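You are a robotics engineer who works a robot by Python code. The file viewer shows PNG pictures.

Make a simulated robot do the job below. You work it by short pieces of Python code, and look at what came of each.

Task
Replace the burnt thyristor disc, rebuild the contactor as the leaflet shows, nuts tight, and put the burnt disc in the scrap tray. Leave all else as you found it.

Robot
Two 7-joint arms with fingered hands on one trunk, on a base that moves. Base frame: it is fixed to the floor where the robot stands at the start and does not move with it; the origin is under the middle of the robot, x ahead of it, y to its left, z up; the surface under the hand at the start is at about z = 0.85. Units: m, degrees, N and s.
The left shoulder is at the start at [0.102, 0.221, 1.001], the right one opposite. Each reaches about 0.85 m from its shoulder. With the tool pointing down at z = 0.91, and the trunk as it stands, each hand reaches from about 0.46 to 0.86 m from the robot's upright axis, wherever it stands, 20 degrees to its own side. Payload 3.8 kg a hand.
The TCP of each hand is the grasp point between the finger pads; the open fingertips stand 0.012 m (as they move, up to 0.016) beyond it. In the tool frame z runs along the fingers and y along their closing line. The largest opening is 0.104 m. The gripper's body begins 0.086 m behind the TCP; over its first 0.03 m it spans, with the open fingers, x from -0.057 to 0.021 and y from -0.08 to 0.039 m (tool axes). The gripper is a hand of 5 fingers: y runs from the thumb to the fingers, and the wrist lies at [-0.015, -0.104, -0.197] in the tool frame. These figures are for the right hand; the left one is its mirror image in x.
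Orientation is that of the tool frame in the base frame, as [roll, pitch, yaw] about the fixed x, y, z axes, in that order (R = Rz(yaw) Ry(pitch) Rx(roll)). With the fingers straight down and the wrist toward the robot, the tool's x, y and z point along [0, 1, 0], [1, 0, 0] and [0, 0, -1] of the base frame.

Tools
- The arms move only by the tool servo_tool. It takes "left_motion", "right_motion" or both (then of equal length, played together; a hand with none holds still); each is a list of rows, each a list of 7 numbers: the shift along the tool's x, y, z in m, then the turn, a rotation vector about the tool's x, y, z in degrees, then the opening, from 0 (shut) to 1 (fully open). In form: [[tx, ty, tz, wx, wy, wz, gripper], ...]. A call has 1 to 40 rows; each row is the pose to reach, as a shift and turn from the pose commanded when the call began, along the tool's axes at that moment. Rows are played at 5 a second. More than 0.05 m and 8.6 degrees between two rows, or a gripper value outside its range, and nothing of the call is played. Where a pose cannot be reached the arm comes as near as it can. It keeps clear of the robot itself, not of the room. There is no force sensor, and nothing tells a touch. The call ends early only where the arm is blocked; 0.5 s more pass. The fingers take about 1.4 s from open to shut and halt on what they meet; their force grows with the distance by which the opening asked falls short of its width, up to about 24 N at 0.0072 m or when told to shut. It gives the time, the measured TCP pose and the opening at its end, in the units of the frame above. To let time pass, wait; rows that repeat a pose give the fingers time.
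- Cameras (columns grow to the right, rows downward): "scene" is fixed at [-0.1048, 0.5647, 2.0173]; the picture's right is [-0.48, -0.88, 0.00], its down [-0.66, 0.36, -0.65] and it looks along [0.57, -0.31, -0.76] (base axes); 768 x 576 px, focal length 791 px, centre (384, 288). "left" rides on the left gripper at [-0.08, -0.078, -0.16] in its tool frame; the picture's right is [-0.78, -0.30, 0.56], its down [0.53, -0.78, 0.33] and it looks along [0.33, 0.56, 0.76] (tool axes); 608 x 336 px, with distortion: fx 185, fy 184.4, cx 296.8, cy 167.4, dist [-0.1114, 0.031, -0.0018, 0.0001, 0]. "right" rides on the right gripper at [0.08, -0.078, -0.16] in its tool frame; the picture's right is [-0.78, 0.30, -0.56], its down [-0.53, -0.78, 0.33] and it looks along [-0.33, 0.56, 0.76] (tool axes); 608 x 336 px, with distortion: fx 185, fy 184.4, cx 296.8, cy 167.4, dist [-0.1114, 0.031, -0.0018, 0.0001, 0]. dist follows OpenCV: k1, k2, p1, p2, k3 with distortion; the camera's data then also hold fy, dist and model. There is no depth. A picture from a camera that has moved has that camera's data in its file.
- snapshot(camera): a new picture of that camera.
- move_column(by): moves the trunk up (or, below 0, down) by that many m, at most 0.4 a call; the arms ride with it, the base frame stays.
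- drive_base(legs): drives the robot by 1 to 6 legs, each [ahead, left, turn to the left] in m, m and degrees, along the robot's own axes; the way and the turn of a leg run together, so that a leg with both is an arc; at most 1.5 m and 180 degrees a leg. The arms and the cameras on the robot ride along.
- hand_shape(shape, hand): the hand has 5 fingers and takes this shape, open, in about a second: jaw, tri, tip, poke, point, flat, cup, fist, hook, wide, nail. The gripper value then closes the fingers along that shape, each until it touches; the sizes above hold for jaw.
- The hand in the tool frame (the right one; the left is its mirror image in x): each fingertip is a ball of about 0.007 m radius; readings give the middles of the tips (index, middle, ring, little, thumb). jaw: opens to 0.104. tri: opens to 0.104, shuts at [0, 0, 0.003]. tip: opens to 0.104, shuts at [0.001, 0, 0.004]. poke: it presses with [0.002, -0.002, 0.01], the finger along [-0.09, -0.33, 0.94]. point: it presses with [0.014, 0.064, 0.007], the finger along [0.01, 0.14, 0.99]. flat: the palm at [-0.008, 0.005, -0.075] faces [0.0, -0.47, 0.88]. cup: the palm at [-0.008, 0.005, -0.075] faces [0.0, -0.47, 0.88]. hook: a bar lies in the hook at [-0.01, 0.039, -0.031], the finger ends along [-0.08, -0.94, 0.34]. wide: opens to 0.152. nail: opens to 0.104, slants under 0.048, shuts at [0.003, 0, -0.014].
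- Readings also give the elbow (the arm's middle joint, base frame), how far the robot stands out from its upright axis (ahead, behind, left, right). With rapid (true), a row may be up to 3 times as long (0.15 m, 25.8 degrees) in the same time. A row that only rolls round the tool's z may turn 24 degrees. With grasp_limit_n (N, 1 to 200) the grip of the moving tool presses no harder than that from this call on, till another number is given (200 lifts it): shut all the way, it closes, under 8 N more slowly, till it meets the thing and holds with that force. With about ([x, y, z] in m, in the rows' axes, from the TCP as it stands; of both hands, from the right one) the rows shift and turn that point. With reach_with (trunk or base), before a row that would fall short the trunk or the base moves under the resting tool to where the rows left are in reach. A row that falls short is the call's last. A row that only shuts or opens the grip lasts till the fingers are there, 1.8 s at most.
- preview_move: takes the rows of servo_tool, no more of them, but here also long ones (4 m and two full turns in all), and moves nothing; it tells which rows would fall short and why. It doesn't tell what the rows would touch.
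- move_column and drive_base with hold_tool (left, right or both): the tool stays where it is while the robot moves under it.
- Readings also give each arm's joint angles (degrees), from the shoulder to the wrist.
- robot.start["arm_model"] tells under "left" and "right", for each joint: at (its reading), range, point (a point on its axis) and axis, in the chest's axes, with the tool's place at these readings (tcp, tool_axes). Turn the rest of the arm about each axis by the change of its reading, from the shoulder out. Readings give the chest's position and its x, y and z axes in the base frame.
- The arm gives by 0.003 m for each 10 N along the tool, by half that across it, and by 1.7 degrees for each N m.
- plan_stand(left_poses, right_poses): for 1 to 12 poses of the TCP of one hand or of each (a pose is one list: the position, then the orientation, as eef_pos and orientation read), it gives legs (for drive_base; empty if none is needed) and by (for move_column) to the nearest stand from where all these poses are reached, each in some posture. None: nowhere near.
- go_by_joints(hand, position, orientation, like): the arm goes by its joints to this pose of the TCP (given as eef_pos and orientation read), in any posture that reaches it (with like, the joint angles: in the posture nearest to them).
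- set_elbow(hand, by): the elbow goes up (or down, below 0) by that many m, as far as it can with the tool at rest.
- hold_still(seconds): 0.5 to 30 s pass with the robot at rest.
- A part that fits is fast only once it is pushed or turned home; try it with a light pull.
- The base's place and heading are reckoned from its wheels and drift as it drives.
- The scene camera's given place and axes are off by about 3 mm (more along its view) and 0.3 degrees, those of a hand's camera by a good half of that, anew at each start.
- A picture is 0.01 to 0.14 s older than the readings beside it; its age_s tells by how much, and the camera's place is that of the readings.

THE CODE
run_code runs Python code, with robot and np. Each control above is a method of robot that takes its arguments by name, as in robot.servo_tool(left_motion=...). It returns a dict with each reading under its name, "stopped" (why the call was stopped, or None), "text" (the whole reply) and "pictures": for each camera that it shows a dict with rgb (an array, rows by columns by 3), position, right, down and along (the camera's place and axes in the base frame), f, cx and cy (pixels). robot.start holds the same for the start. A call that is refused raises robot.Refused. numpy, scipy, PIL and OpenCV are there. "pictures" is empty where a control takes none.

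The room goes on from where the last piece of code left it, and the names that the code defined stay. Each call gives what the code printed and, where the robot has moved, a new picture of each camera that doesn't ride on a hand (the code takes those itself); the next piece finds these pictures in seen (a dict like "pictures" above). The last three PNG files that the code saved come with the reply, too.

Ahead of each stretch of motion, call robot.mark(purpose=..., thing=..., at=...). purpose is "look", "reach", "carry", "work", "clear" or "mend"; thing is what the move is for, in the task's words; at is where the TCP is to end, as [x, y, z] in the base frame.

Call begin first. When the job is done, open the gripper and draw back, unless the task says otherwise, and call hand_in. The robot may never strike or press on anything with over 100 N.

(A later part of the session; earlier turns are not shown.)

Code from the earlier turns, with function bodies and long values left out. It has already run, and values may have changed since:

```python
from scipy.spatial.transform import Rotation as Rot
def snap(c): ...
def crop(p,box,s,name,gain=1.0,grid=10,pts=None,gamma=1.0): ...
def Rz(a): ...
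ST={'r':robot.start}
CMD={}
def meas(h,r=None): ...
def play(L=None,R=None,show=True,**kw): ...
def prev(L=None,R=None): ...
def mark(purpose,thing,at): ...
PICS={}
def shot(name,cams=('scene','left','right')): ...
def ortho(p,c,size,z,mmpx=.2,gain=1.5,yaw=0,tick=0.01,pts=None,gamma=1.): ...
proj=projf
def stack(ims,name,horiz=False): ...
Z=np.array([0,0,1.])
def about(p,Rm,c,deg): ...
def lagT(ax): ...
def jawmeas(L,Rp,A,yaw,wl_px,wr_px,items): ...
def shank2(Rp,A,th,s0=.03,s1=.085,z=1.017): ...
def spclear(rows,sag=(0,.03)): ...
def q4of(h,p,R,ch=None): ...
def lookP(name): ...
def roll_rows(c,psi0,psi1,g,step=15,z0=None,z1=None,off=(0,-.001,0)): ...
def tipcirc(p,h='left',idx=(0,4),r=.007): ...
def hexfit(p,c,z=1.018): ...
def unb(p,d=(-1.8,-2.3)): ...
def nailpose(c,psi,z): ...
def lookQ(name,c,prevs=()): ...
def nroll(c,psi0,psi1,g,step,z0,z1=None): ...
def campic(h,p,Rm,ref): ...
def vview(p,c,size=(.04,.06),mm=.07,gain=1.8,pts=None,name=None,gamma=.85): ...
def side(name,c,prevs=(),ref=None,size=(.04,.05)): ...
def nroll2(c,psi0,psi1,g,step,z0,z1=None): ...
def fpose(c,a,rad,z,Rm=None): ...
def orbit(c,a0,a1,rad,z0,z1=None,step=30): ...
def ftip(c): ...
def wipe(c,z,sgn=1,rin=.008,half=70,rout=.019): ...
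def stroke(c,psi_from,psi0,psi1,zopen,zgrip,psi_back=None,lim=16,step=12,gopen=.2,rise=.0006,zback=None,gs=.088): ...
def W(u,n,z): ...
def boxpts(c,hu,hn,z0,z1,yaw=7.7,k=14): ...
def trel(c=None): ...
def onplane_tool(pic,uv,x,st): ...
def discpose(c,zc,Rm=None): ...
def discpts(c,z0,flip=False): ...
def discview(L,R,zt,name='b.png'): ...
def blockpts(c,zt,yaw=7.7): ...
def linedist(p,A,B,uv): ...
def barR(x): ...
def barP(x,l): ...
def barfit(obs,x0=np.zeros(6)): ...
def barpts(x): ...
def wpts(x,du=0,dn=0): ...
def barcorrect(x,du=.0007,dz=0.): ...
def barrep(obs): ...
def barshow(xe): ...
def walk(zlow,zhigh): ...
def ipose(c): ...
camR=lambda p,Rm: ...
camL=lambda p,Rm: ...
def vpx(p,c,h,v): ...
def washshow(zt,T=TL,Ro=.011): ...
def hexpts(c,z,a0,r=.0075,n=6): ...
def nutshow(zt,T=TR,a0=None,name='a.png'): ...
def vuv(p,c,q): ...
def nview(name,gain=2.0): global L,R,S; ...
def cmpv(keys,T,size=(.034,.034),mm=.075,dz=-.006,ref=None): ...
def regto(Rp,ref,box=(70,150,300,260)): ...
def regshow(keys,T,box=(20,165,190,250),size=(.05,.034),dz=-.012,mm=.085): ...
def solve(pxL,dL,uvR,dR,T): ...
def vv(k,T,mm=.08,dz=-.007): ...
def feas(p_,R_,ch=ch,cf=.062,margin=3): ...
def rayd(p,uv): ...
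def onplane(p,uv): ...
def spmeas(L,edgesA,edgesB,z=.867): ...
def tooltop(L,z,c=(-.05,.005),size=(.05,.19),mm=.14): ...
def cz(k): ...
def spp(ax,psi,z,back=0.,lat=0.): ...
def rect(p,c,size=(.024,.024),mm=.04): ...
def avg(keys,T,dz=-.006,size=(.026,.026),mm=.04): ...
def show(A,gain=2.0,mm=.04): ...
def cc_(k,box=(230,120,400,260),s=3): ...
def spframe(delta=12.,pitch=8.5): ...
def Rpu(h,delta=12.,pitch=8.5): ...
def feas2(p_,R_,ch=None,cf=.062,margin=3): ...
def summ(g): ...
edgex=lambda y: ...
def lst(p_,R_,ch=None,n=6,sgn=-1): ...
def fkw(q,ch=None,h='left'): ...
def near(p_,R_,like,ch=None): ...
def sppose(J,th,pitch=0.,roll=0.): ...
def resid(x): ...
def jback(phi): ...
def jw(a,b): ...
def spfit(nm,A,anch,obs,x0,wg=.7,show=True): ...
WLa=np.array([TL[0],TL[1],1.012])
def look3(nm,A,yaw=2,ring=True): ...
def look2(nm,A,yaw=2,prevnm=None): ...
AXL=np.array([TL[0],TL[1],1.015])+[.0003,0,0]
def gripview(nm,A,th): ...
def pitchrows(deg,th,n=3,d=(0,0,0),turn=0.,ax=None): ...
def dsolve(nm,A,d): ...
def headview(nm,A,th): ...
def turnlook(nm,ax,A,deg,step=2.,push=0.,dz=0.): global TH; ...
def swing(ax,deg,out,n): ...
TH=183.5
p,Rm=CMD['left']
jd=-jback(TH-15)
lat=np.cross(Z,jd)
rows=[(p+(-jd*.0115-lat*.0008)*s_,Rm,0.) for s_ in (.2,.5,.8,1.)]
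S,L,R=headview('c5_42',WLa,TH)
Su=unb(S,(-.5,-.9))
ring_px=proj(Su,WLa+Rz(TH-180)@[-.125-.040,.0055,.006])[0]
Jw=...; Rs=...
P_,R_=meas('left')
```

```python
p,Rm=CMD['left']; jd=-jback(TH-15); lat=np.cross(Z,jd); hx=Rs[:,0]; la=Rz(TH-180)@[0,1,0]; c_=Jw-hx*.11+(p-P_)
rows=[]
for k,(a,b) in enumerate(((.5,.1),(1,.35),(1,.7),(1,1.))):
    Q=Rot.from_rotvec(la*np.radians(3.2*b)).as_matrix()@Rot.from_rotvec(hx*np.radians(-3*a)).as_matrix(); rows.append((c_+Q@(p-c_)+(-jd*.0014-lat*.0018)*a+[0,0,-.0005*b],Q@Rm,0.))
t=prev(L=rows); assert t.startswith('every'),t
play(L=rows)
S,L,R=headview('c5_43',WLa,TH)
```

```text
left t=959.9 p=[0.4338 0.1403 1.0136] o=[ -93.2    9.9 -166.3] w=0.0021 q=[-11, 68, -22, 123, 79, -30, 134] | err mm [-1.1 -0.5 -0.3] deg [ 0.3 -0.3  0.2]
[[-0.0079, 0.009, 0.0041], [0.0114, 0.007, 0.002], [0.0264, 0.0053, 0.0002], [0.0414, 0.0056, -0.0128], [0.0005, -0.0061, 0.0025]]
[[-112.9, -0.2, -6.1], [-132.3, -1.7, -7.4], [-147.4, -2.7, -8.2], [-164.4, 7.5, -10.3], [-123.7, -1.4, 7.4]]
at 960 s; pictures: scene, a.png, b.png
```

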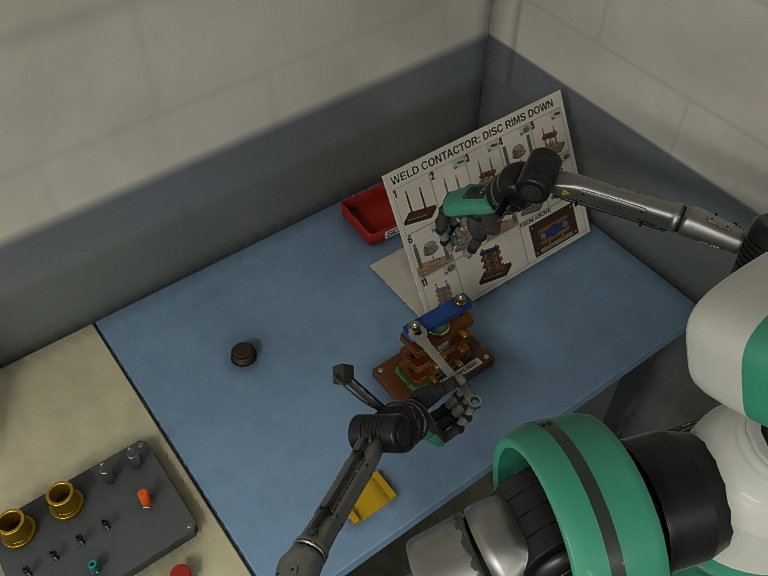

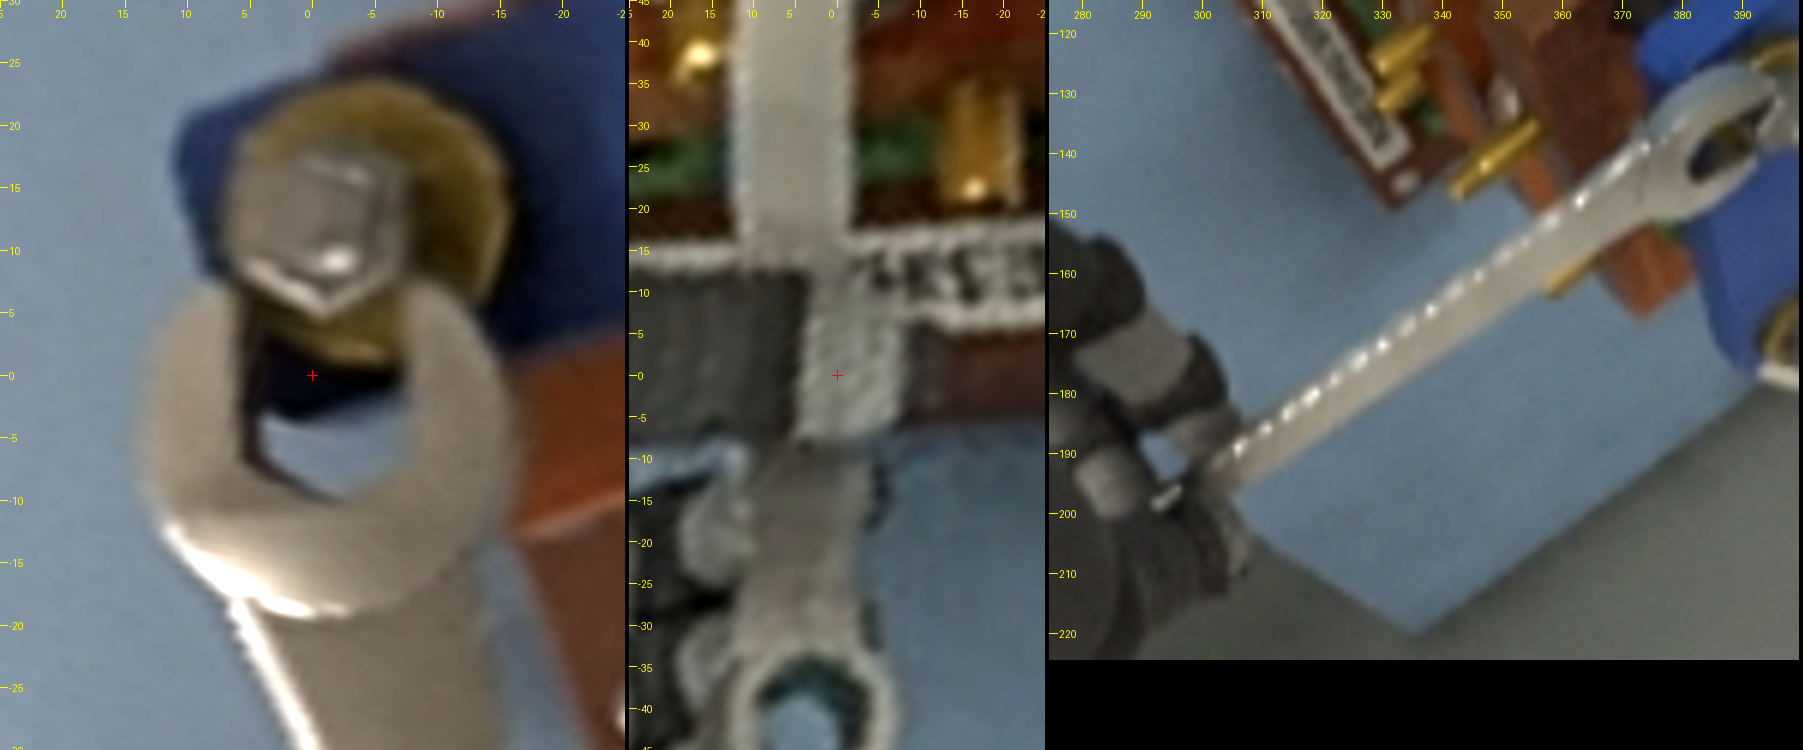

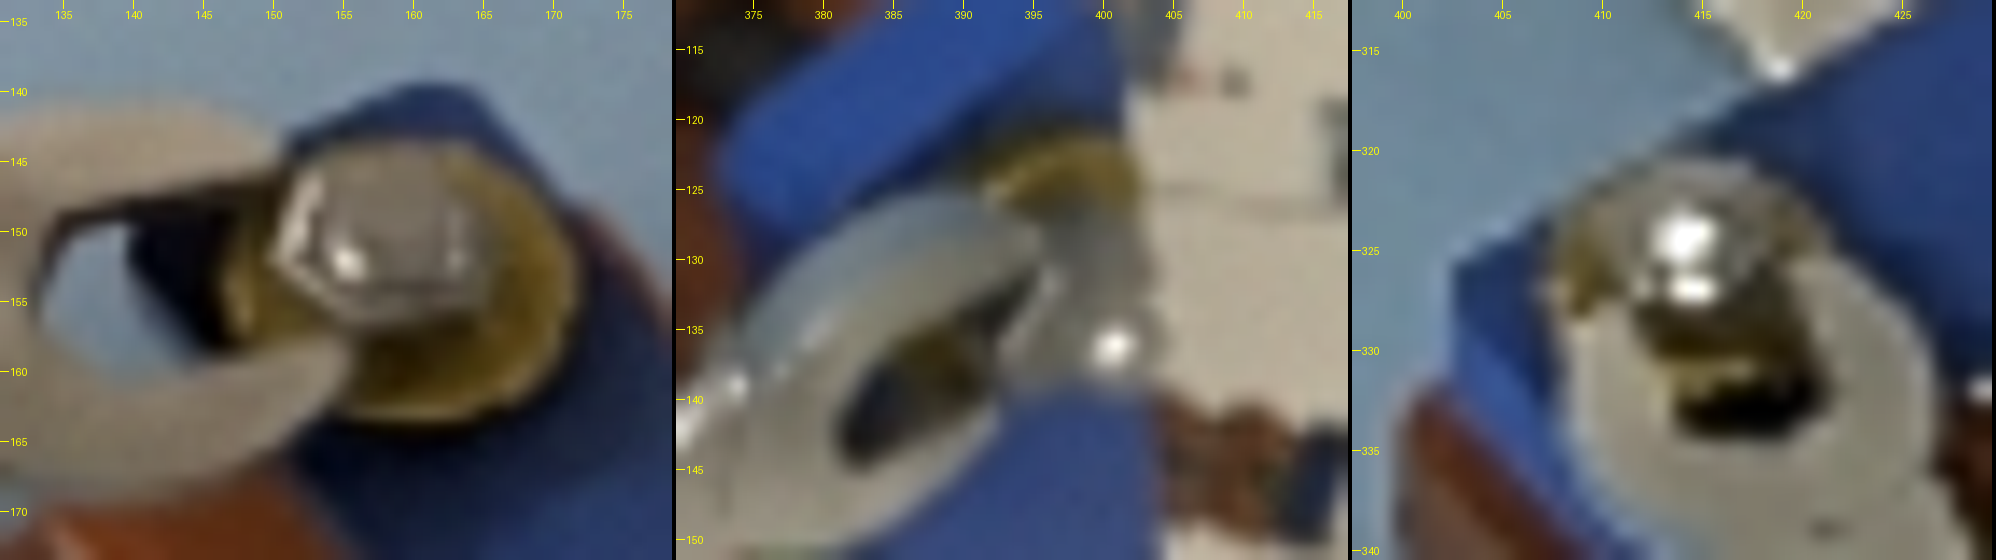

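```python
p,Rm=CMD['left']; jd=-jback(TH-15); lat=np.cross(Z,jd)
rows=[(p+jd*a-lat*b,Rm,0.) for a,b in ((.0008,.0006),(.002,.0008),(.0035,.0008))]
mark('work','left nut',p+jd*.015)
play(L=rows)
S,L,R=gripview('c5_44',WLa,TH)
```

```text
left t=960.7 p=[0.4357 0.1402 1.0142] o=[ -93.1    9.8 -166.4] w=0.0030 q=[-10, 67, -22, 123, 79, -30, 133] | err mm [-2.5  0.9  0.3] deg [ 0.1 -0.2  0.1]
[[-0.0048, 0.0078, 0.003], [0.0116, 0.006, 0.0018], [0.0285, 0.0045, -0.0015], [0.043, 0.0052, -0.0121], [0.0, -0.005, 0.0024]]
[[-114.4, 0.0, -4.8], [-130.8, -1.8, -5.8], [-148.0, -1.6, -7.0], [-164.0, 6.4, -9.6], [-121.2, -1.3, 7.0]]
at 961 s; pictures: scene, a.png
```

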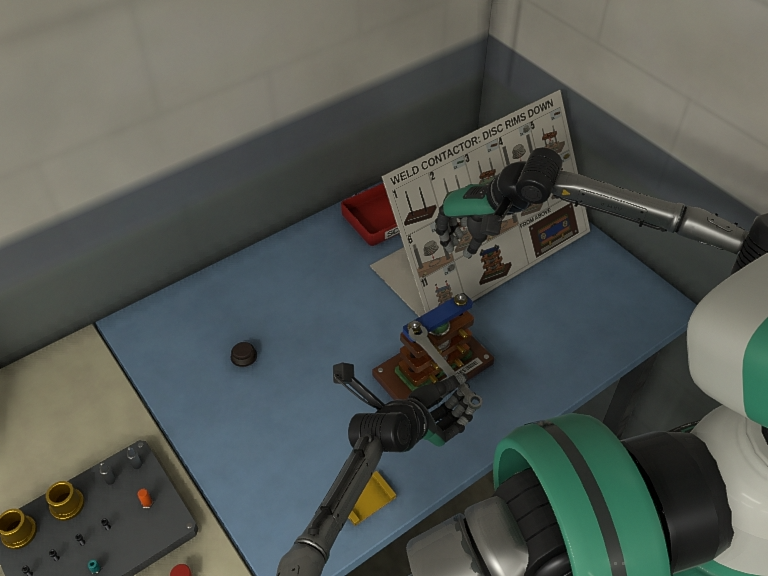

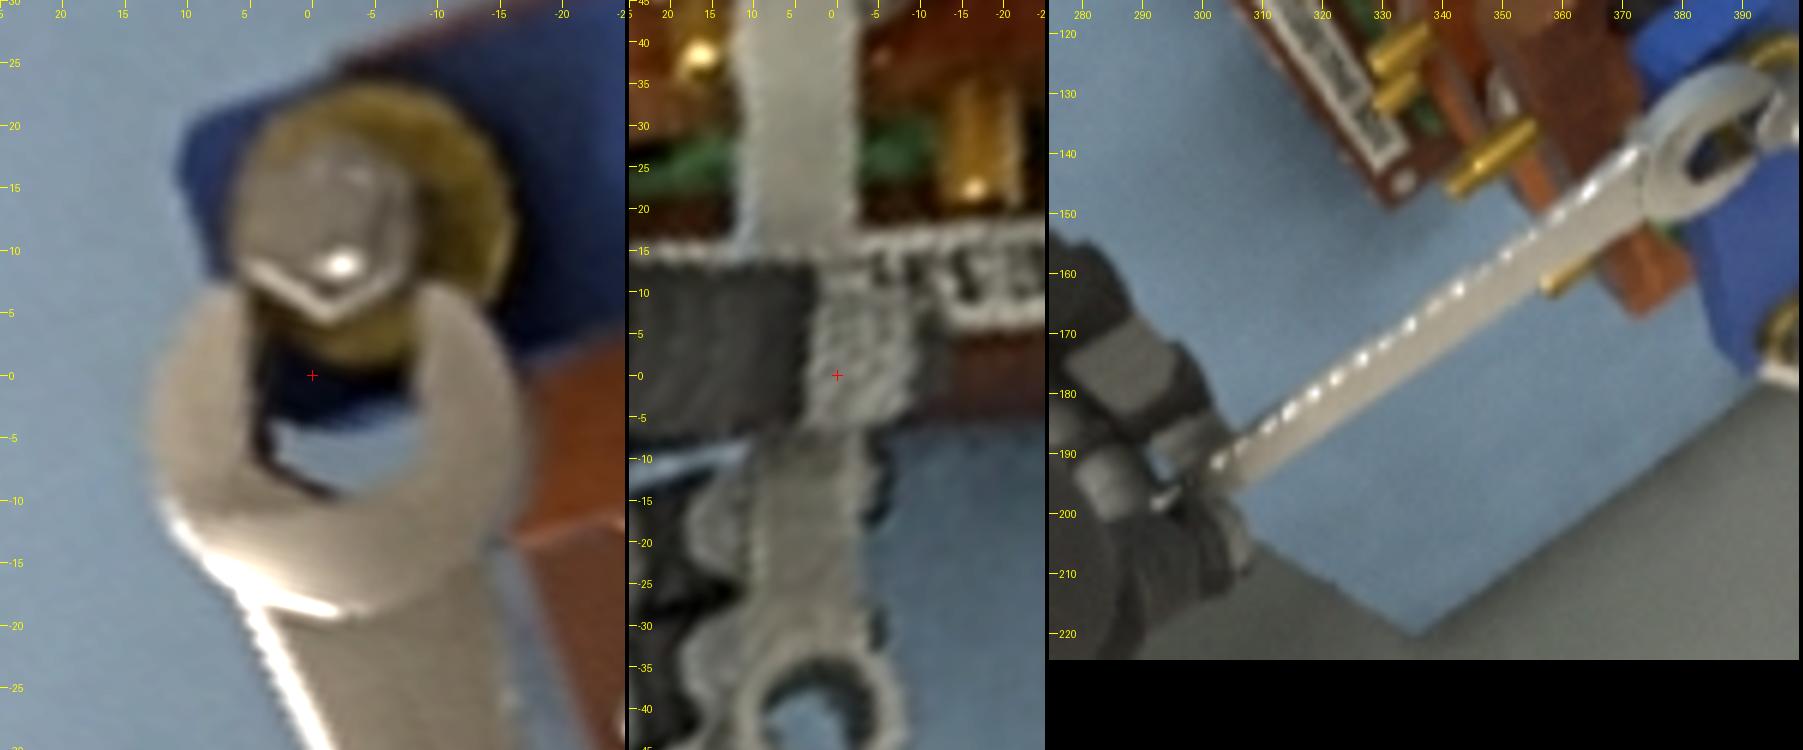

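```python
ims=[]
for nm,yw in (('c5_10',2),('c5_11',2),('c5_43',-11.5),('c5_44',-11.5)):
    ims.append(ortho(PICS[nm,'r'],WLa+Rz(yw)@[-.006,-.0015,0],(.03,.024),1.018,mmpx=.05,gain=1.9,yaw=yw,tick=.002))
stack(ims,'a.png',True)
ims=[]
for nm in ('c5_10','c5_11','c5_43','c5_44'):
    Lp=PICS[nm,'l']; u=proj(unb(Lp),WLa)[0].round().astype(int); ims.append(crop(Lp,(u[0]-20,u[1]-14,u[0]+14,u[1]+20),14,None,gain=1.8,grid=5))
stack(ims,'b.png',True)
```

```text
at 961 s; pictures: a.png, b.png
```

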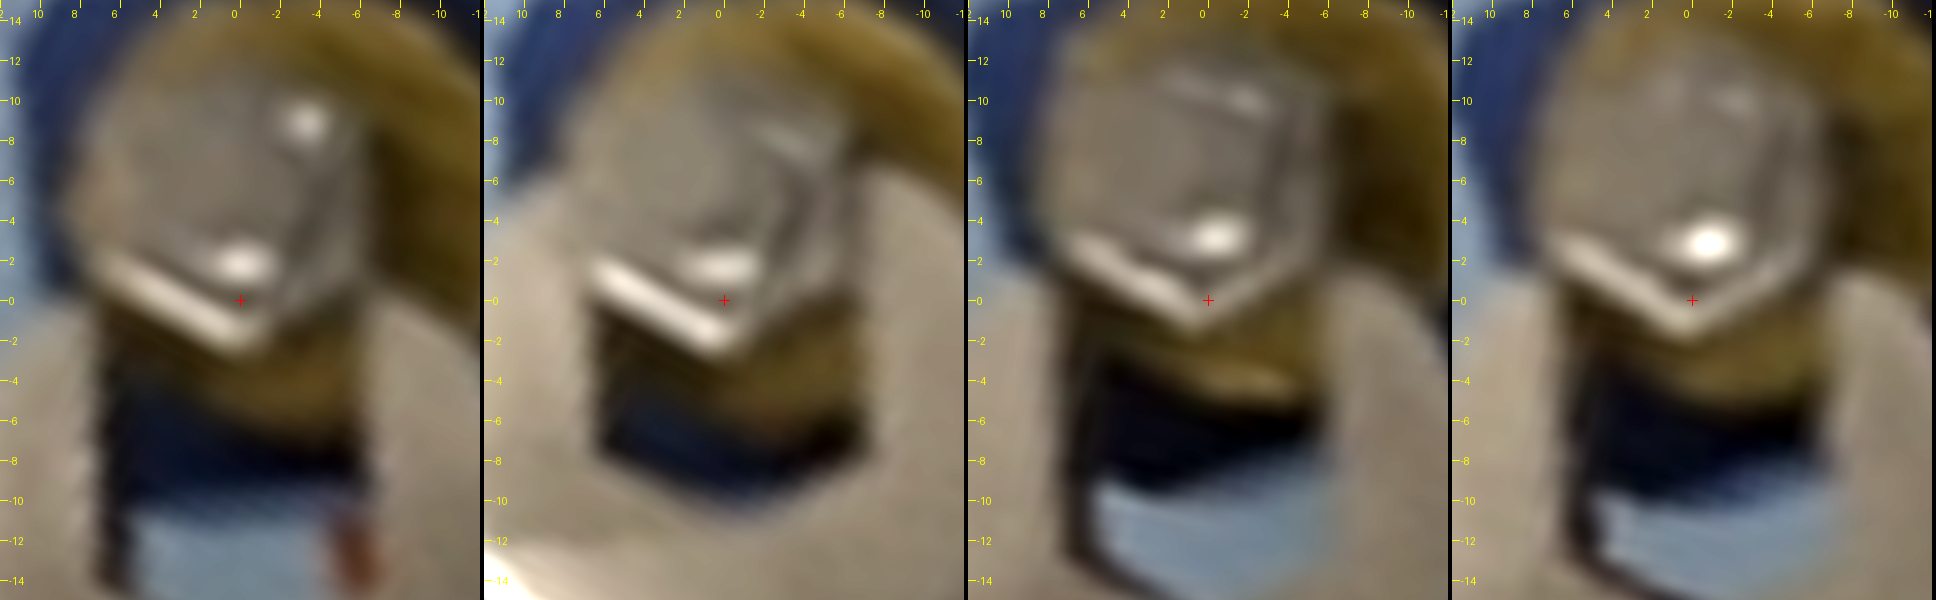

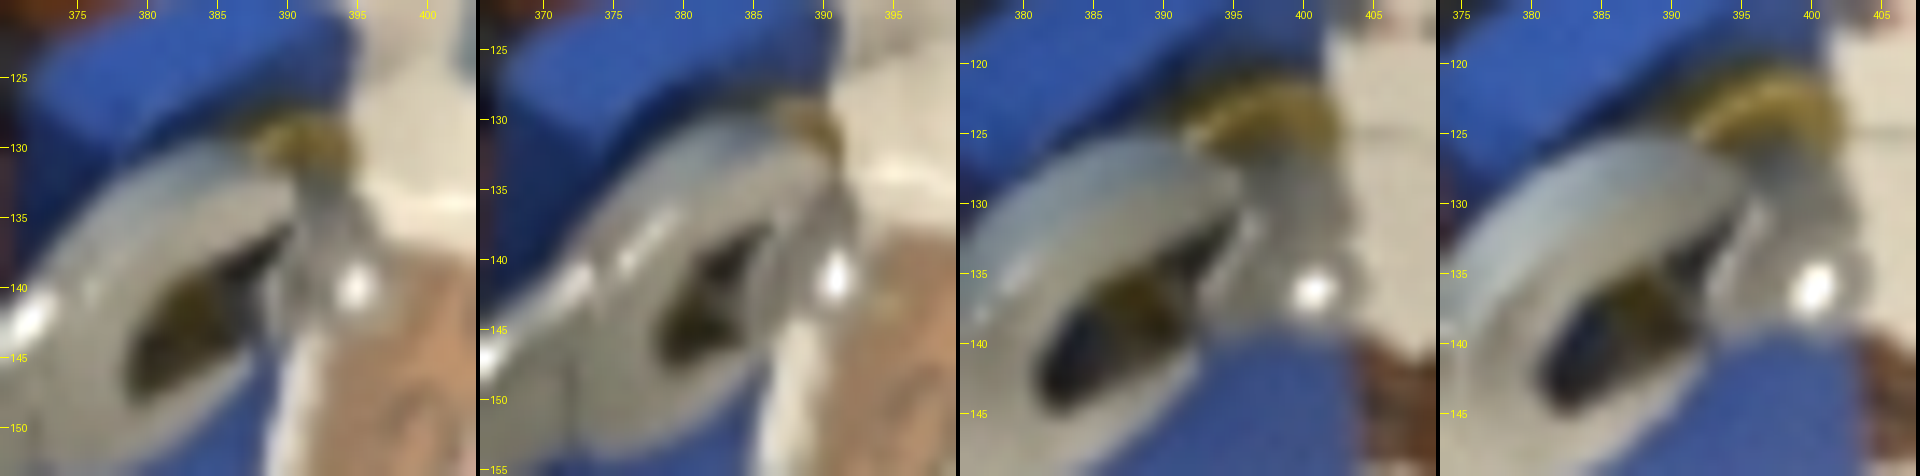

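```python
p,Rm=CMD['left']; jd=-jback(TH-15); lat=np.cross(Z,jd)
rows=[(p+jd*a-lat*b,Rm,0.) for a,b in ((0,.0005),(0.0002,.001),(.0005,.0015),(.0012,.0015))]
play(L=rows)
S,L,R=gripview('c5_45',WLa,TH)
```

```text
left t=961.8 p=[0.4354 0.1379 1.0118] o=[ -93.2    9.9 -166.5] w=0.0026 q=[-10, 67, -23, 122, 78, -30, 134] | err mm [-3.7  0.3 -2.1] deg [ 0.3 -0.3  0. ]
[[-0.0045, 0.0084, 0.0049], [0.0116, 0.006, 0.0018], [0.0269, 0.0045, -0.0014], [0.043, 0.0052, -0.0121], [0.0, -0.005, 0.0024]]
[[-114.7, -4.1, -8.0], [-131.2, -4.0, -8.2], [-146.9, -3.6, -9.2], [-164.4, 4.2, -12.0], [-121.6, -3.6, 4.6]]
at 962 s; pictures: scene, a.png
```

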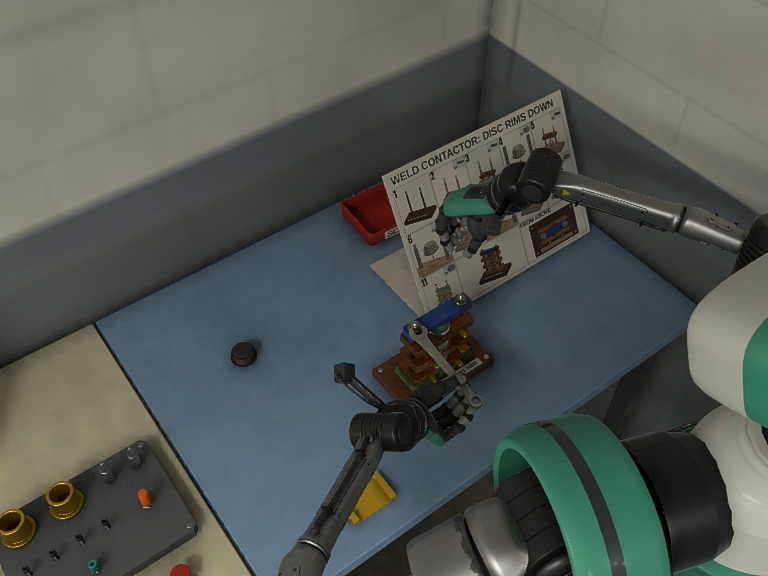

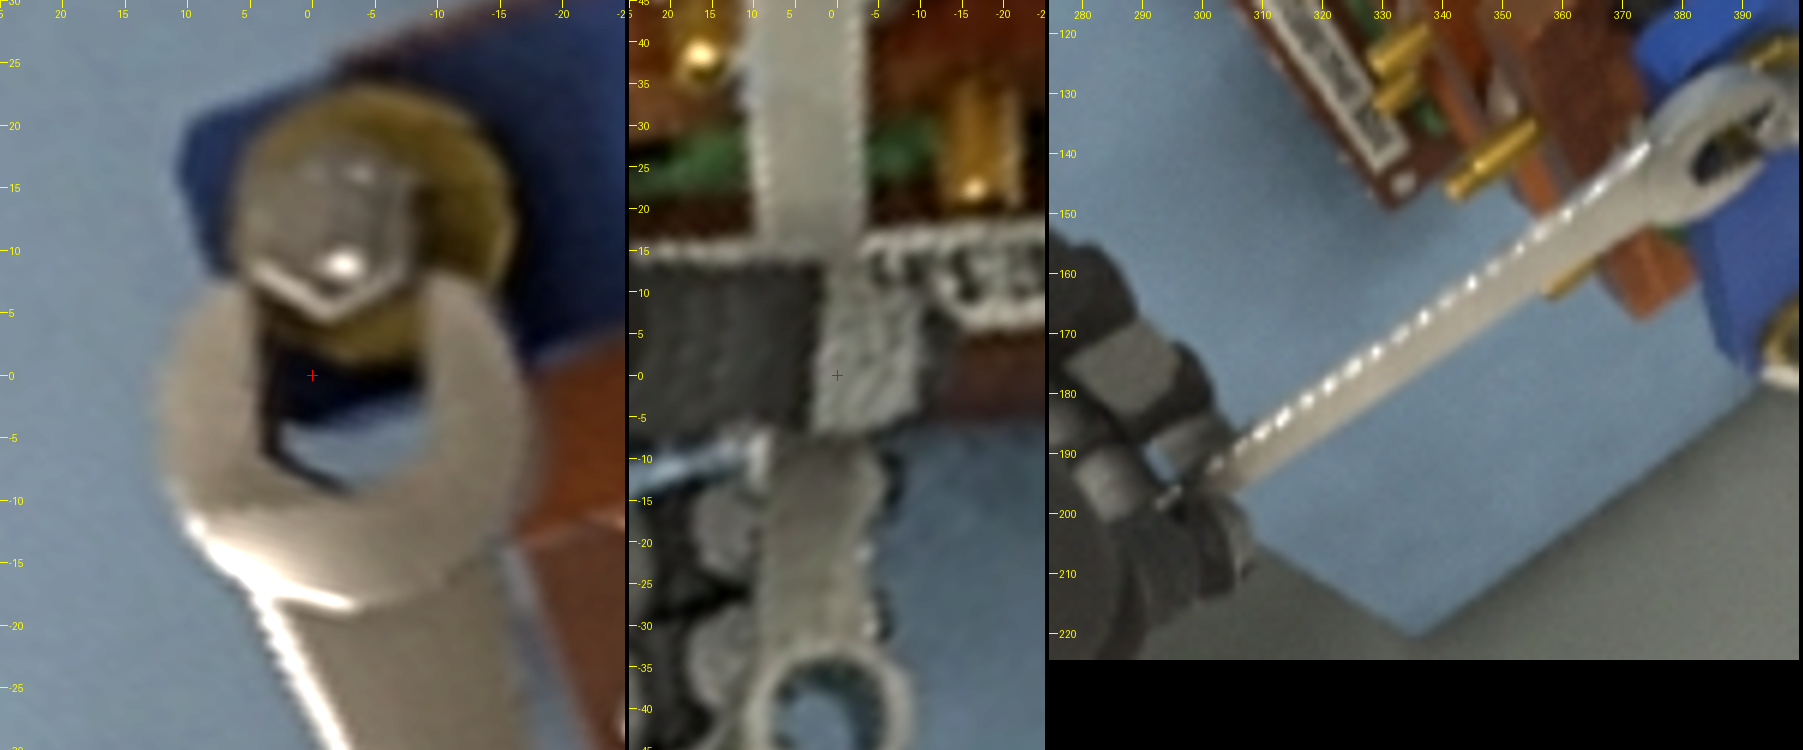

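```python
def avgshot(cam,n=6):
    ps=[dict(snap(cam)) for _ in range(n)]; p=ps[0]; p['rgb']=np.mean([q['rgb'].astype(float) for q in ps],0).round().astype(np.uint8); p['cam']=cam; return p
Ra=avgshot('right'); La=avgshot('left')
ims=[ortho(pp,WLa+Rz(yw)@[-.003,-.0015,0],(.034,.026),1.018,mmpx=.04,gain=2.1,yaw=yw,tick=.002) for pp,yw in ((PICS['c5_11','r'],2),(Ra,-11.5))]
u=proj(unb(L),WLa)[0].round().astype(int); ims.append(crop(La,(u[0]-18,u[1]-14,u[0]+12,u[1]+20),22,None,gain=1.8,grid=5))
stack(ims,'a.png',True)
```

```text
at 962 s; pictures: a.png
```

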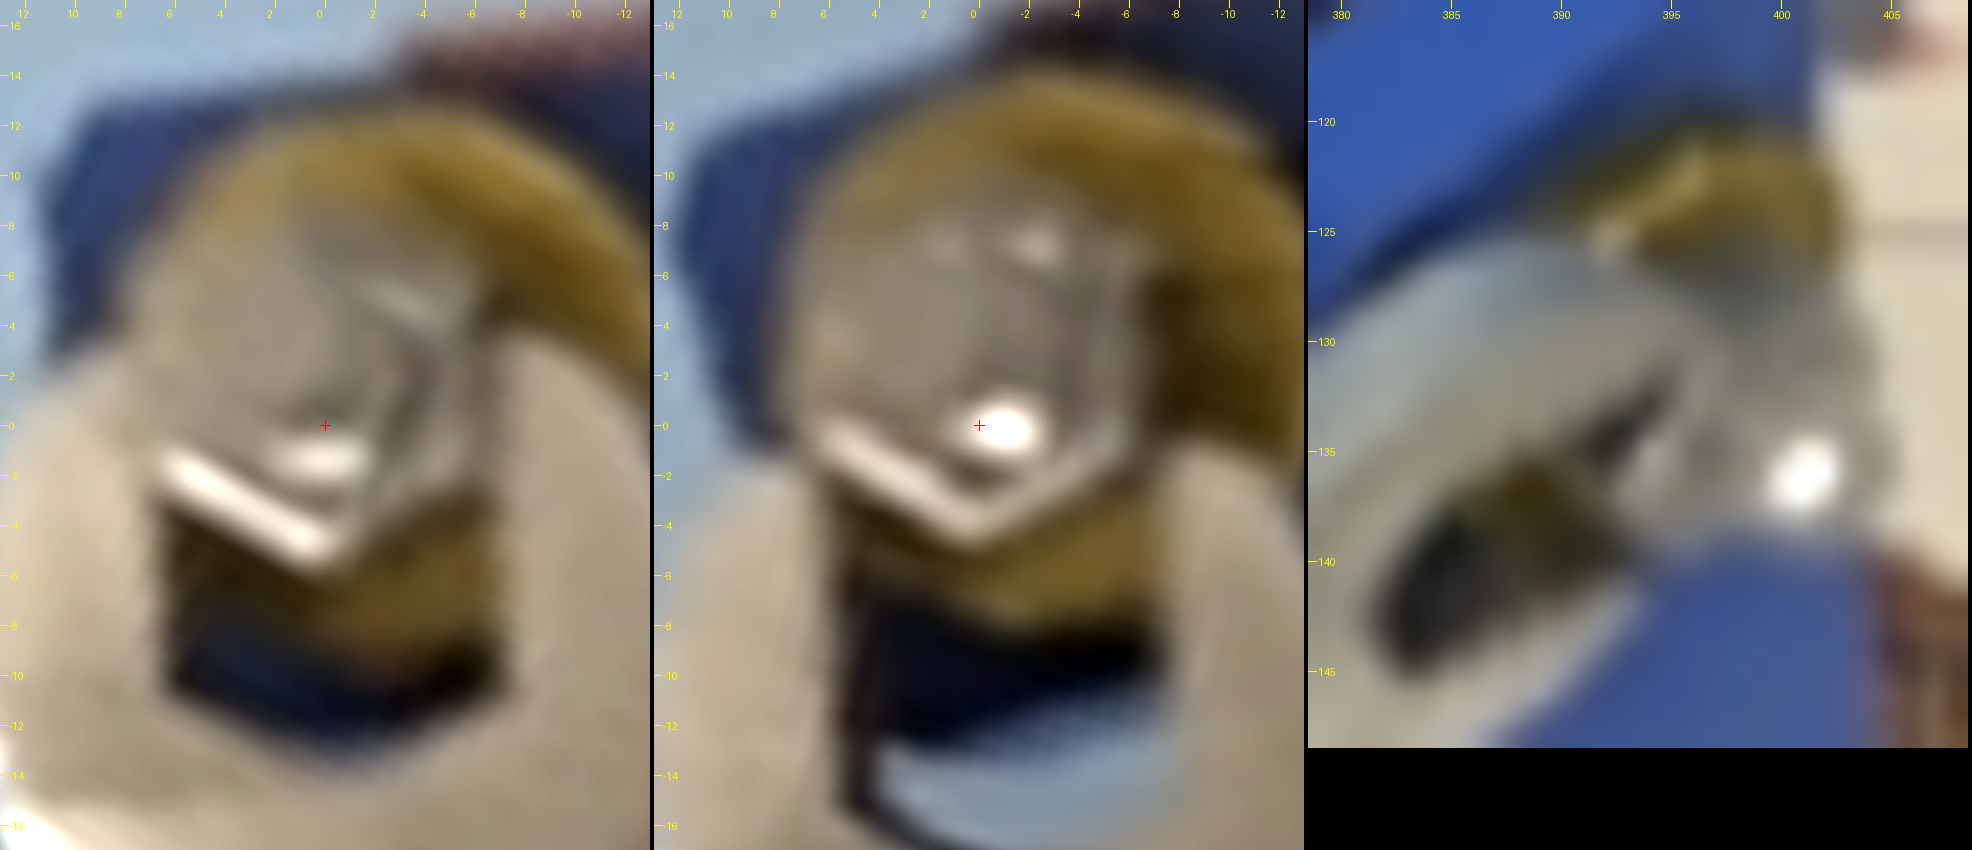

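```python
p,Rm=CMD['left']; jd=-jback(TH-15); lat=np.cross(Z,jd); c_=AXL-jd*.005+lat*.005
rows=[]
for a,b in ((1.2,0),(2.5,.0002),(2.5,.0006),(2.5,.001),(2.5,.0014)):
    q_,RR=about(p,Rm,c_,a); rows.append((q_+lat*b,RR,0.))
play(L=rows); TH+=2
S,L,R=gripview('c5_46',WLa,TH)
```

```text
left t=963.3 p=[0.4354 0.133  1.0141] o=[ -93.     9.7 -164.1] w=0.0030 q=[-10, 66, -22, 124, 72, -30, 140] | err mm [-4.7 -1.1  0.2] deg [ 0.  -0.2 -0.1]
[[-0.0047, 0.0089, 0.0042], [0.0102, 0.008, 0.0016], [0.0269, 0.0045, -0.0014], [0.043, 0.0052, -0.0121], [0.0002, -0.0044, 0.002]]
[[-115.0, -4.0, -6.1], [-130.0, -4.2, -7.6], [-147.3, -4.5, -6.8], [-164.9, 3.2, -9.6], [-122.2, -3.8, 6.3]]
at 963 s; pictures: scene, a.png
```

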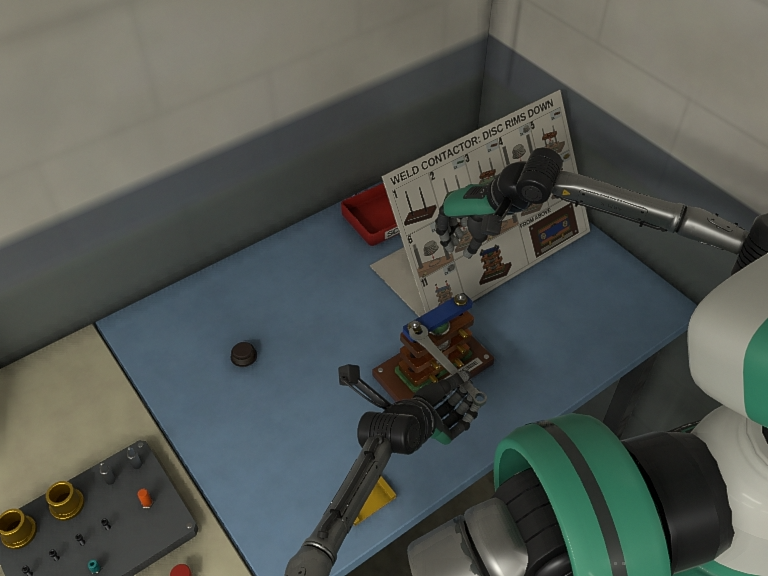

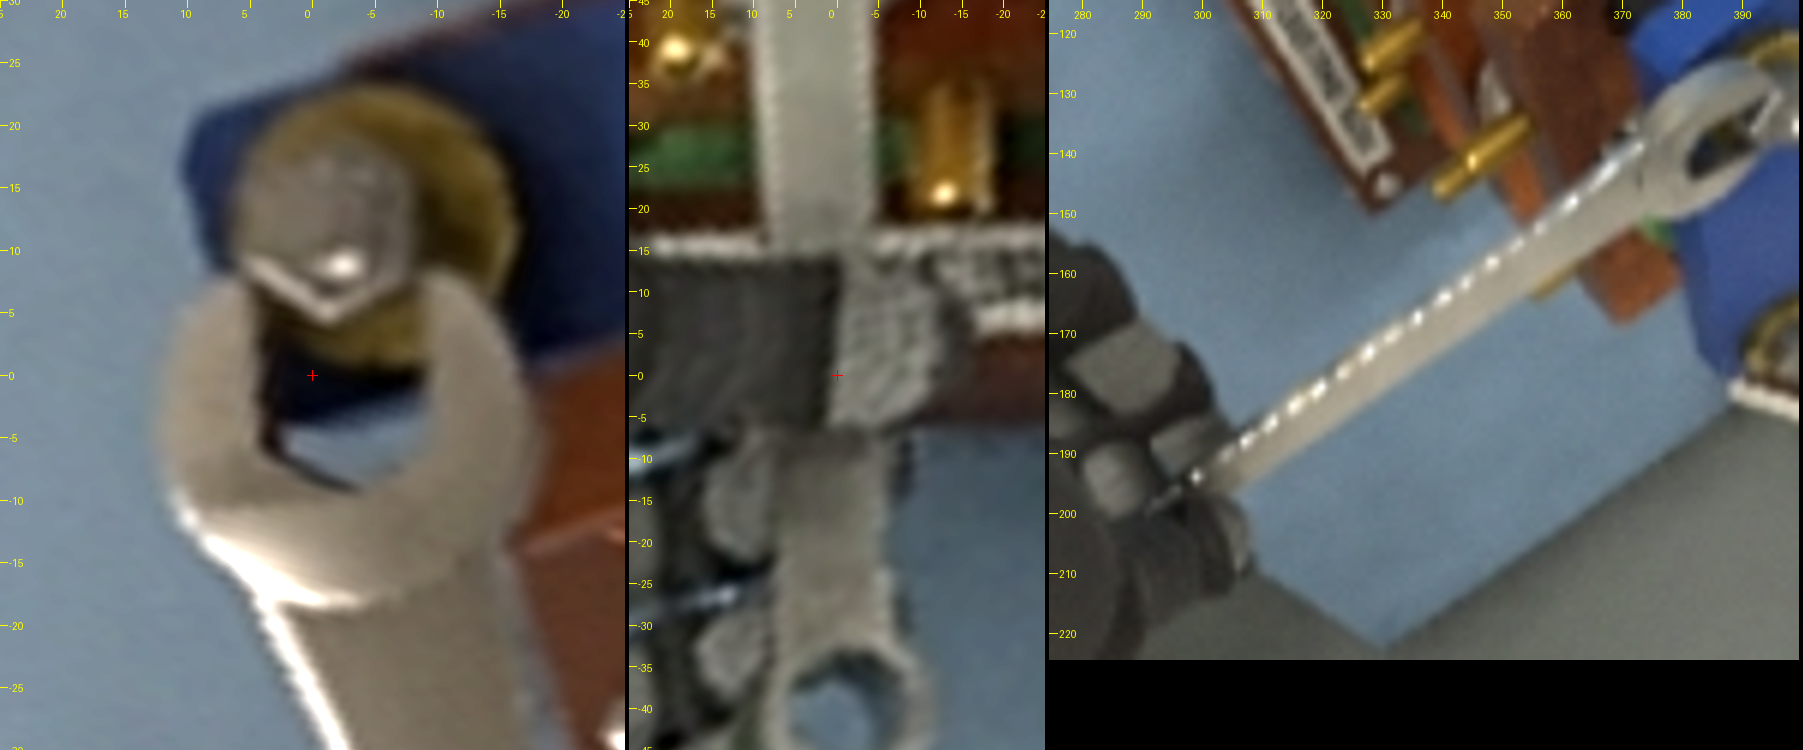

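```python
p,Rm=CMD['left']; jd=-jback(TH-15); lat=np.cross(Z,jd)
rows=[(p+jd*a+lat*b,Rm,0.) for a,b in ((-.0015,0),(-.003,0),(-.004,.0002))]
play(L=rows)
def tipview(nm,A,th):
    S,L,R=shot(nm); print(ST['r']['left_fingertips']); yw=th-195
    Ra=avgshot('right',4); a=ortho(Ra,A+Rz(yw)@[-.005,-.0015,0],(.036,.028),1.018,mmpx=.05,gain=2.0,yaw=yw,tick=.002)
    Su=unb(S,(-.5,-.9)); b=ortho(Su,A+Rz(th-180)@[-.125,0,0],(.09,.05),1.018,mmpx=.125,gain=1.8,yaw=th-180,tick=.005)
    u=proj(unb(L),A)[0].round().astype(int); c=crop(L,(u[0]-26,u[1]-18,u[0]+18,u[1]+22),18,None,gain=1.6,grid=5)
    stack([a,b,c],'a.png',True); return S,L,R
S,L,R=tipview('c5_47',WLa,183.5)
```

```text
left t=964.1 p=[0.4352 0.1348 1.0142] o=[ -93.     9.9 -163.9] w=0.0029 q=[-11, 66, -22, 124, 71, -30, 141] | err mm [-1.  -0.1  0.3] deg [ 0.1 -0.4  0.1]
[[-0.0047, 0.0089, 0.0042], [0.0102, 0.008, 0.0016], [0.0269, 0.0045, -0.0014], [0.043, 0.0052, -0.0121], [0.0002, -0.0044, 0.002]]
at 964 s; pictures: scene, a.png
```

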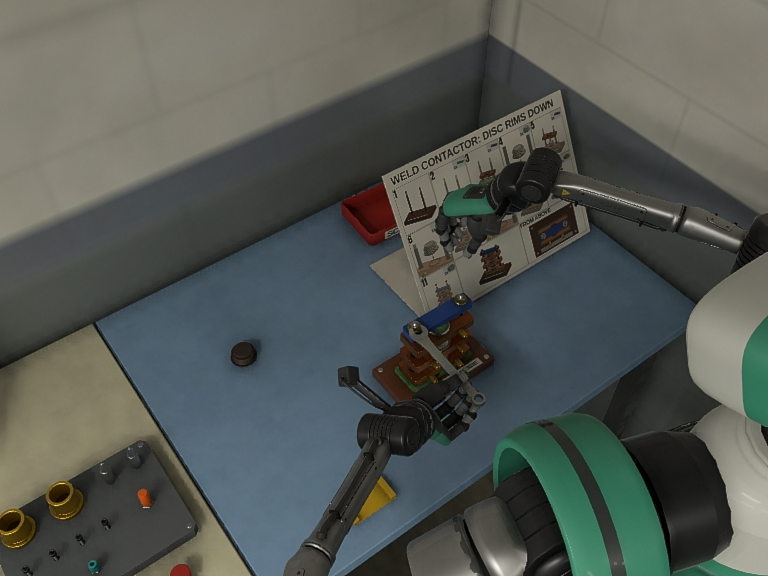

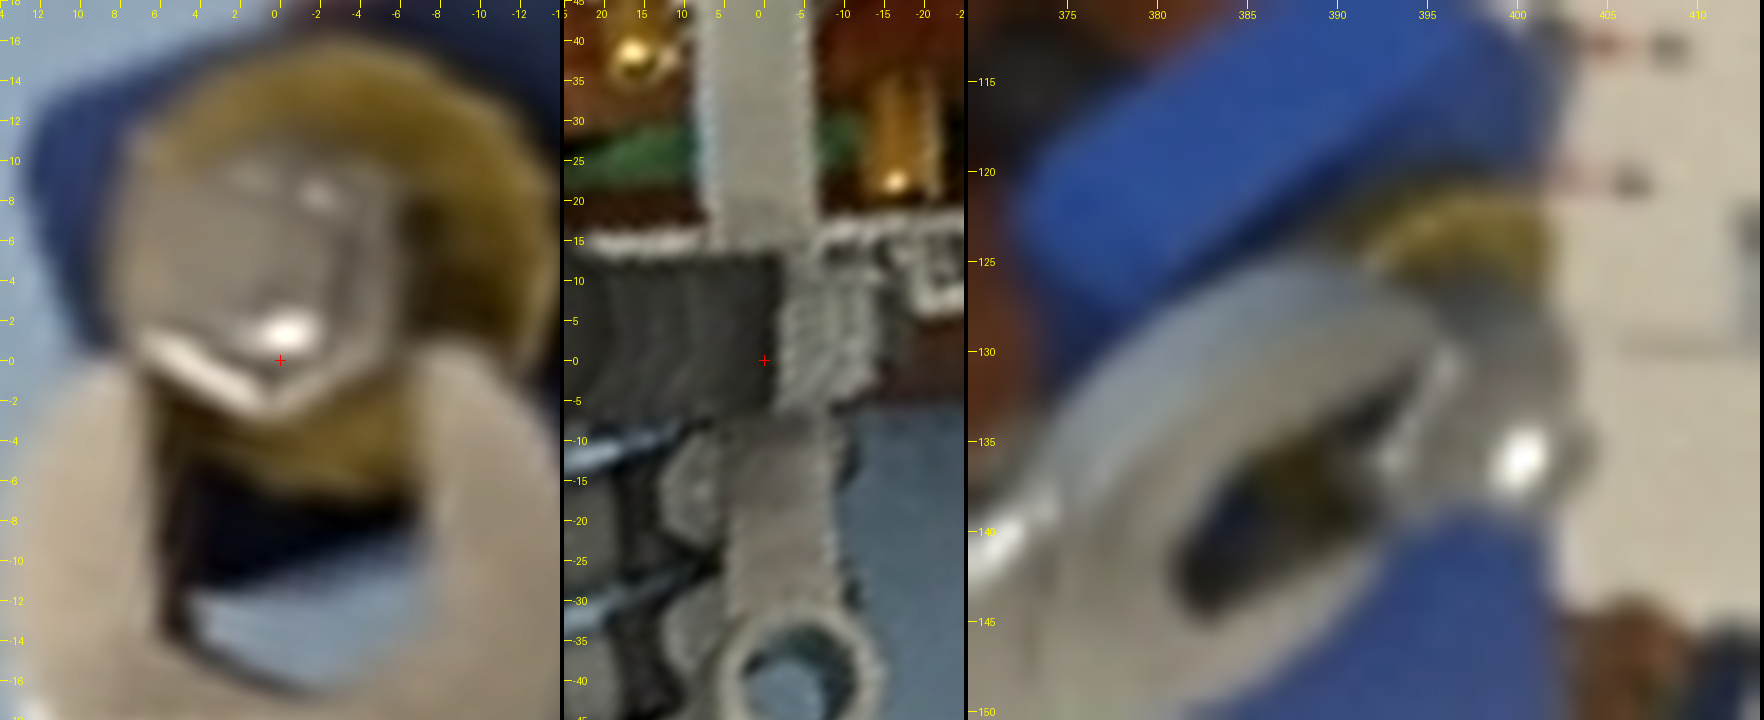

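```python
p,Rm=CMD['left']; jd=-jback(183.5-15); lat=np.cross(Z,jd); c_=AXL-jd*.004
rows=[]
for a,d in ((0,.001),(-.5,.002),(-1.7,.0032),(-3.,.0045)):
    q_,RR=about(p+jd*d,Rm,c_,a); rows.append((q_,RR,0.))
play(L=rows); TH=183.5
S,L,R=tipview('c5_48',WLa,183.5)
```

```text
left t=965.4 p=[0.4391 0.139  1.0158] o=[ -93.1    9.8 -167.1] w=0.0023 q=[-9, 67, -22, 122, 80, -31, 132] | err mm [-1.  -0.9  1.9] deg [ 0.1 -0.3 -0.1]
[[-0.0047, 0.0089, 0.0042], [0.0101, 0.0072, 0.0035], [0.0269, 0.0045, -0.0014], [0.0426, 0.0057, -0.0124], [-0.0009, -0.0047, 0.0009]]
at 965 s; pictures: scene, a.png
```

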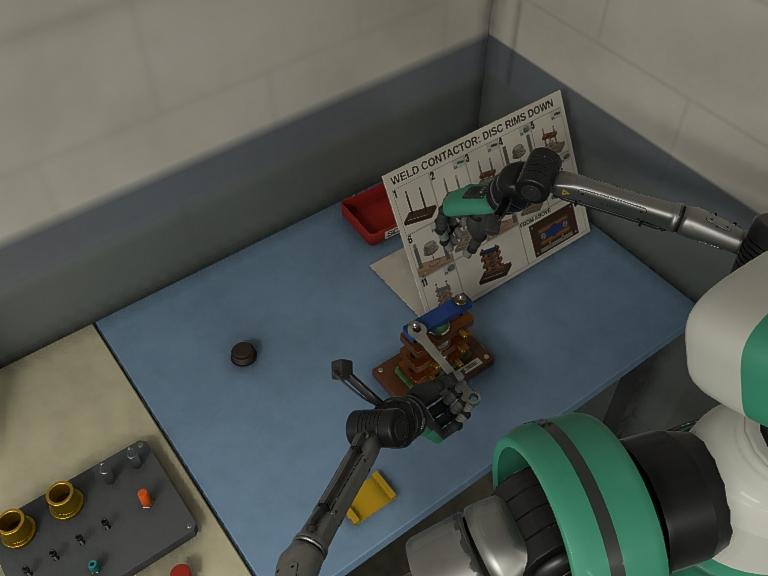

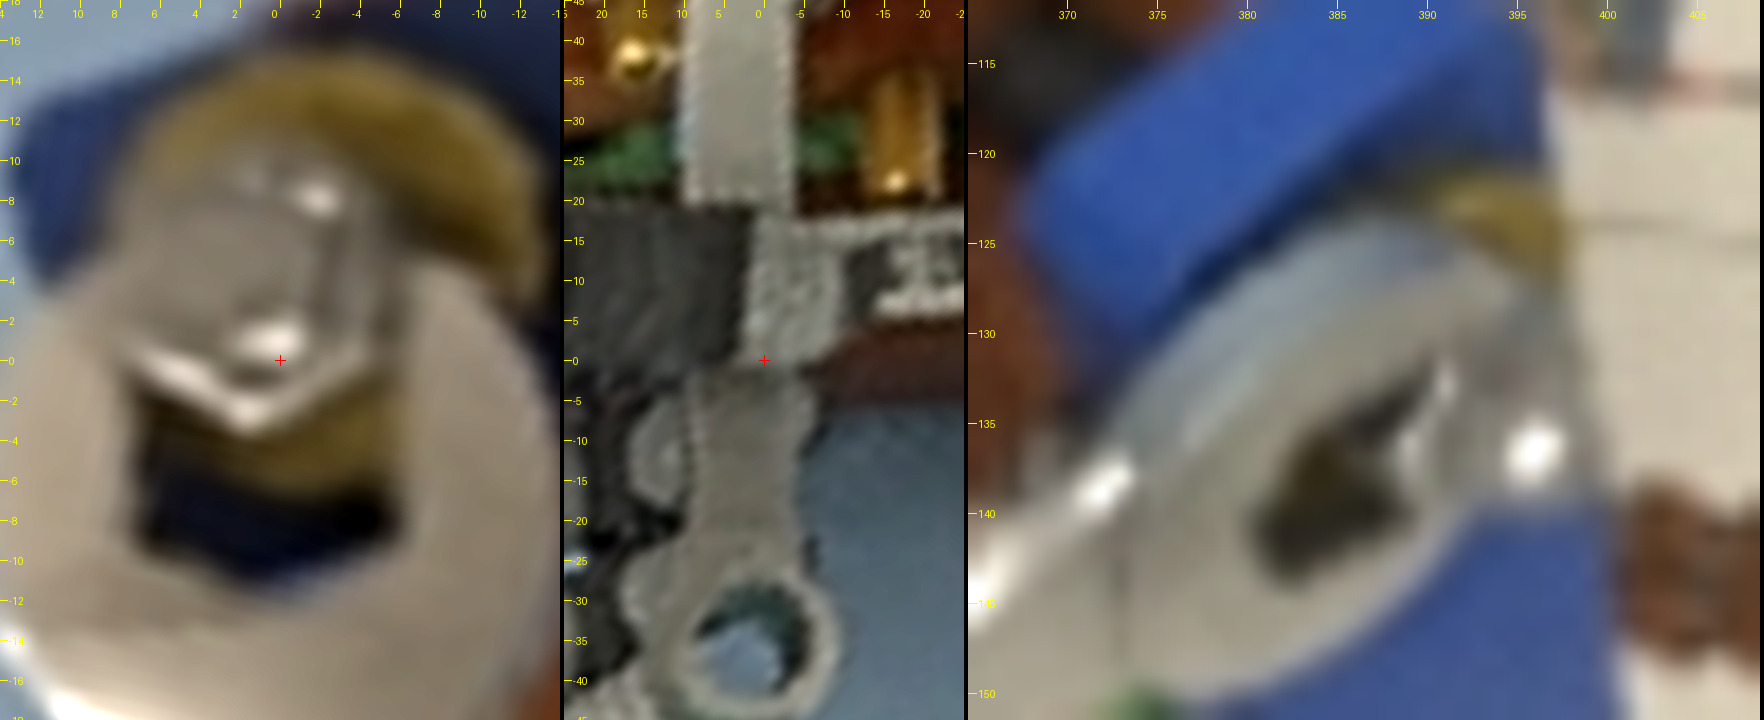

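```python
p,Rm=CMD['left']; jd=-jback(183.5-15)
rows=[(p+jd*.0083*k/3,Rm,0.) for k in (1,2,3)]
play(L=rows,show=False); TH=183.
S,L,R=turnlook('c5_49',AXL,WLa,-8,step=2.)
```

```text
left t=967.7 p=[0.4446 0.1496 1.0141] o=[ -93.2    9.4 -175.3] w=0.0021 q=[-5, 65, -21, 115, 96, -40, 112] | err mm [-3.6 -3.8  0.2] deg [ 0.2  0.1 -0.3]
TH 175.0 lag tang 4.1 rad 3.3 z 0.2
[[-0.0102, 0.008, 0.0041], [0.0101, 0.0057, 0.0016], [0.0277, 0.0052, 0.0002], [0.0426, 0.0057, -0.0124], [-0.0025, -0.006, 0.002]]
[[-99.8, -7.9, -4.3], [-120.4, -9.0, -5.3], [-137.8, -10.6, -7.6], [-154.4, -0.7, -9.8], [-109.8, -8.3, 8.3]]
at 968 s; pictures: scene, a.png
```

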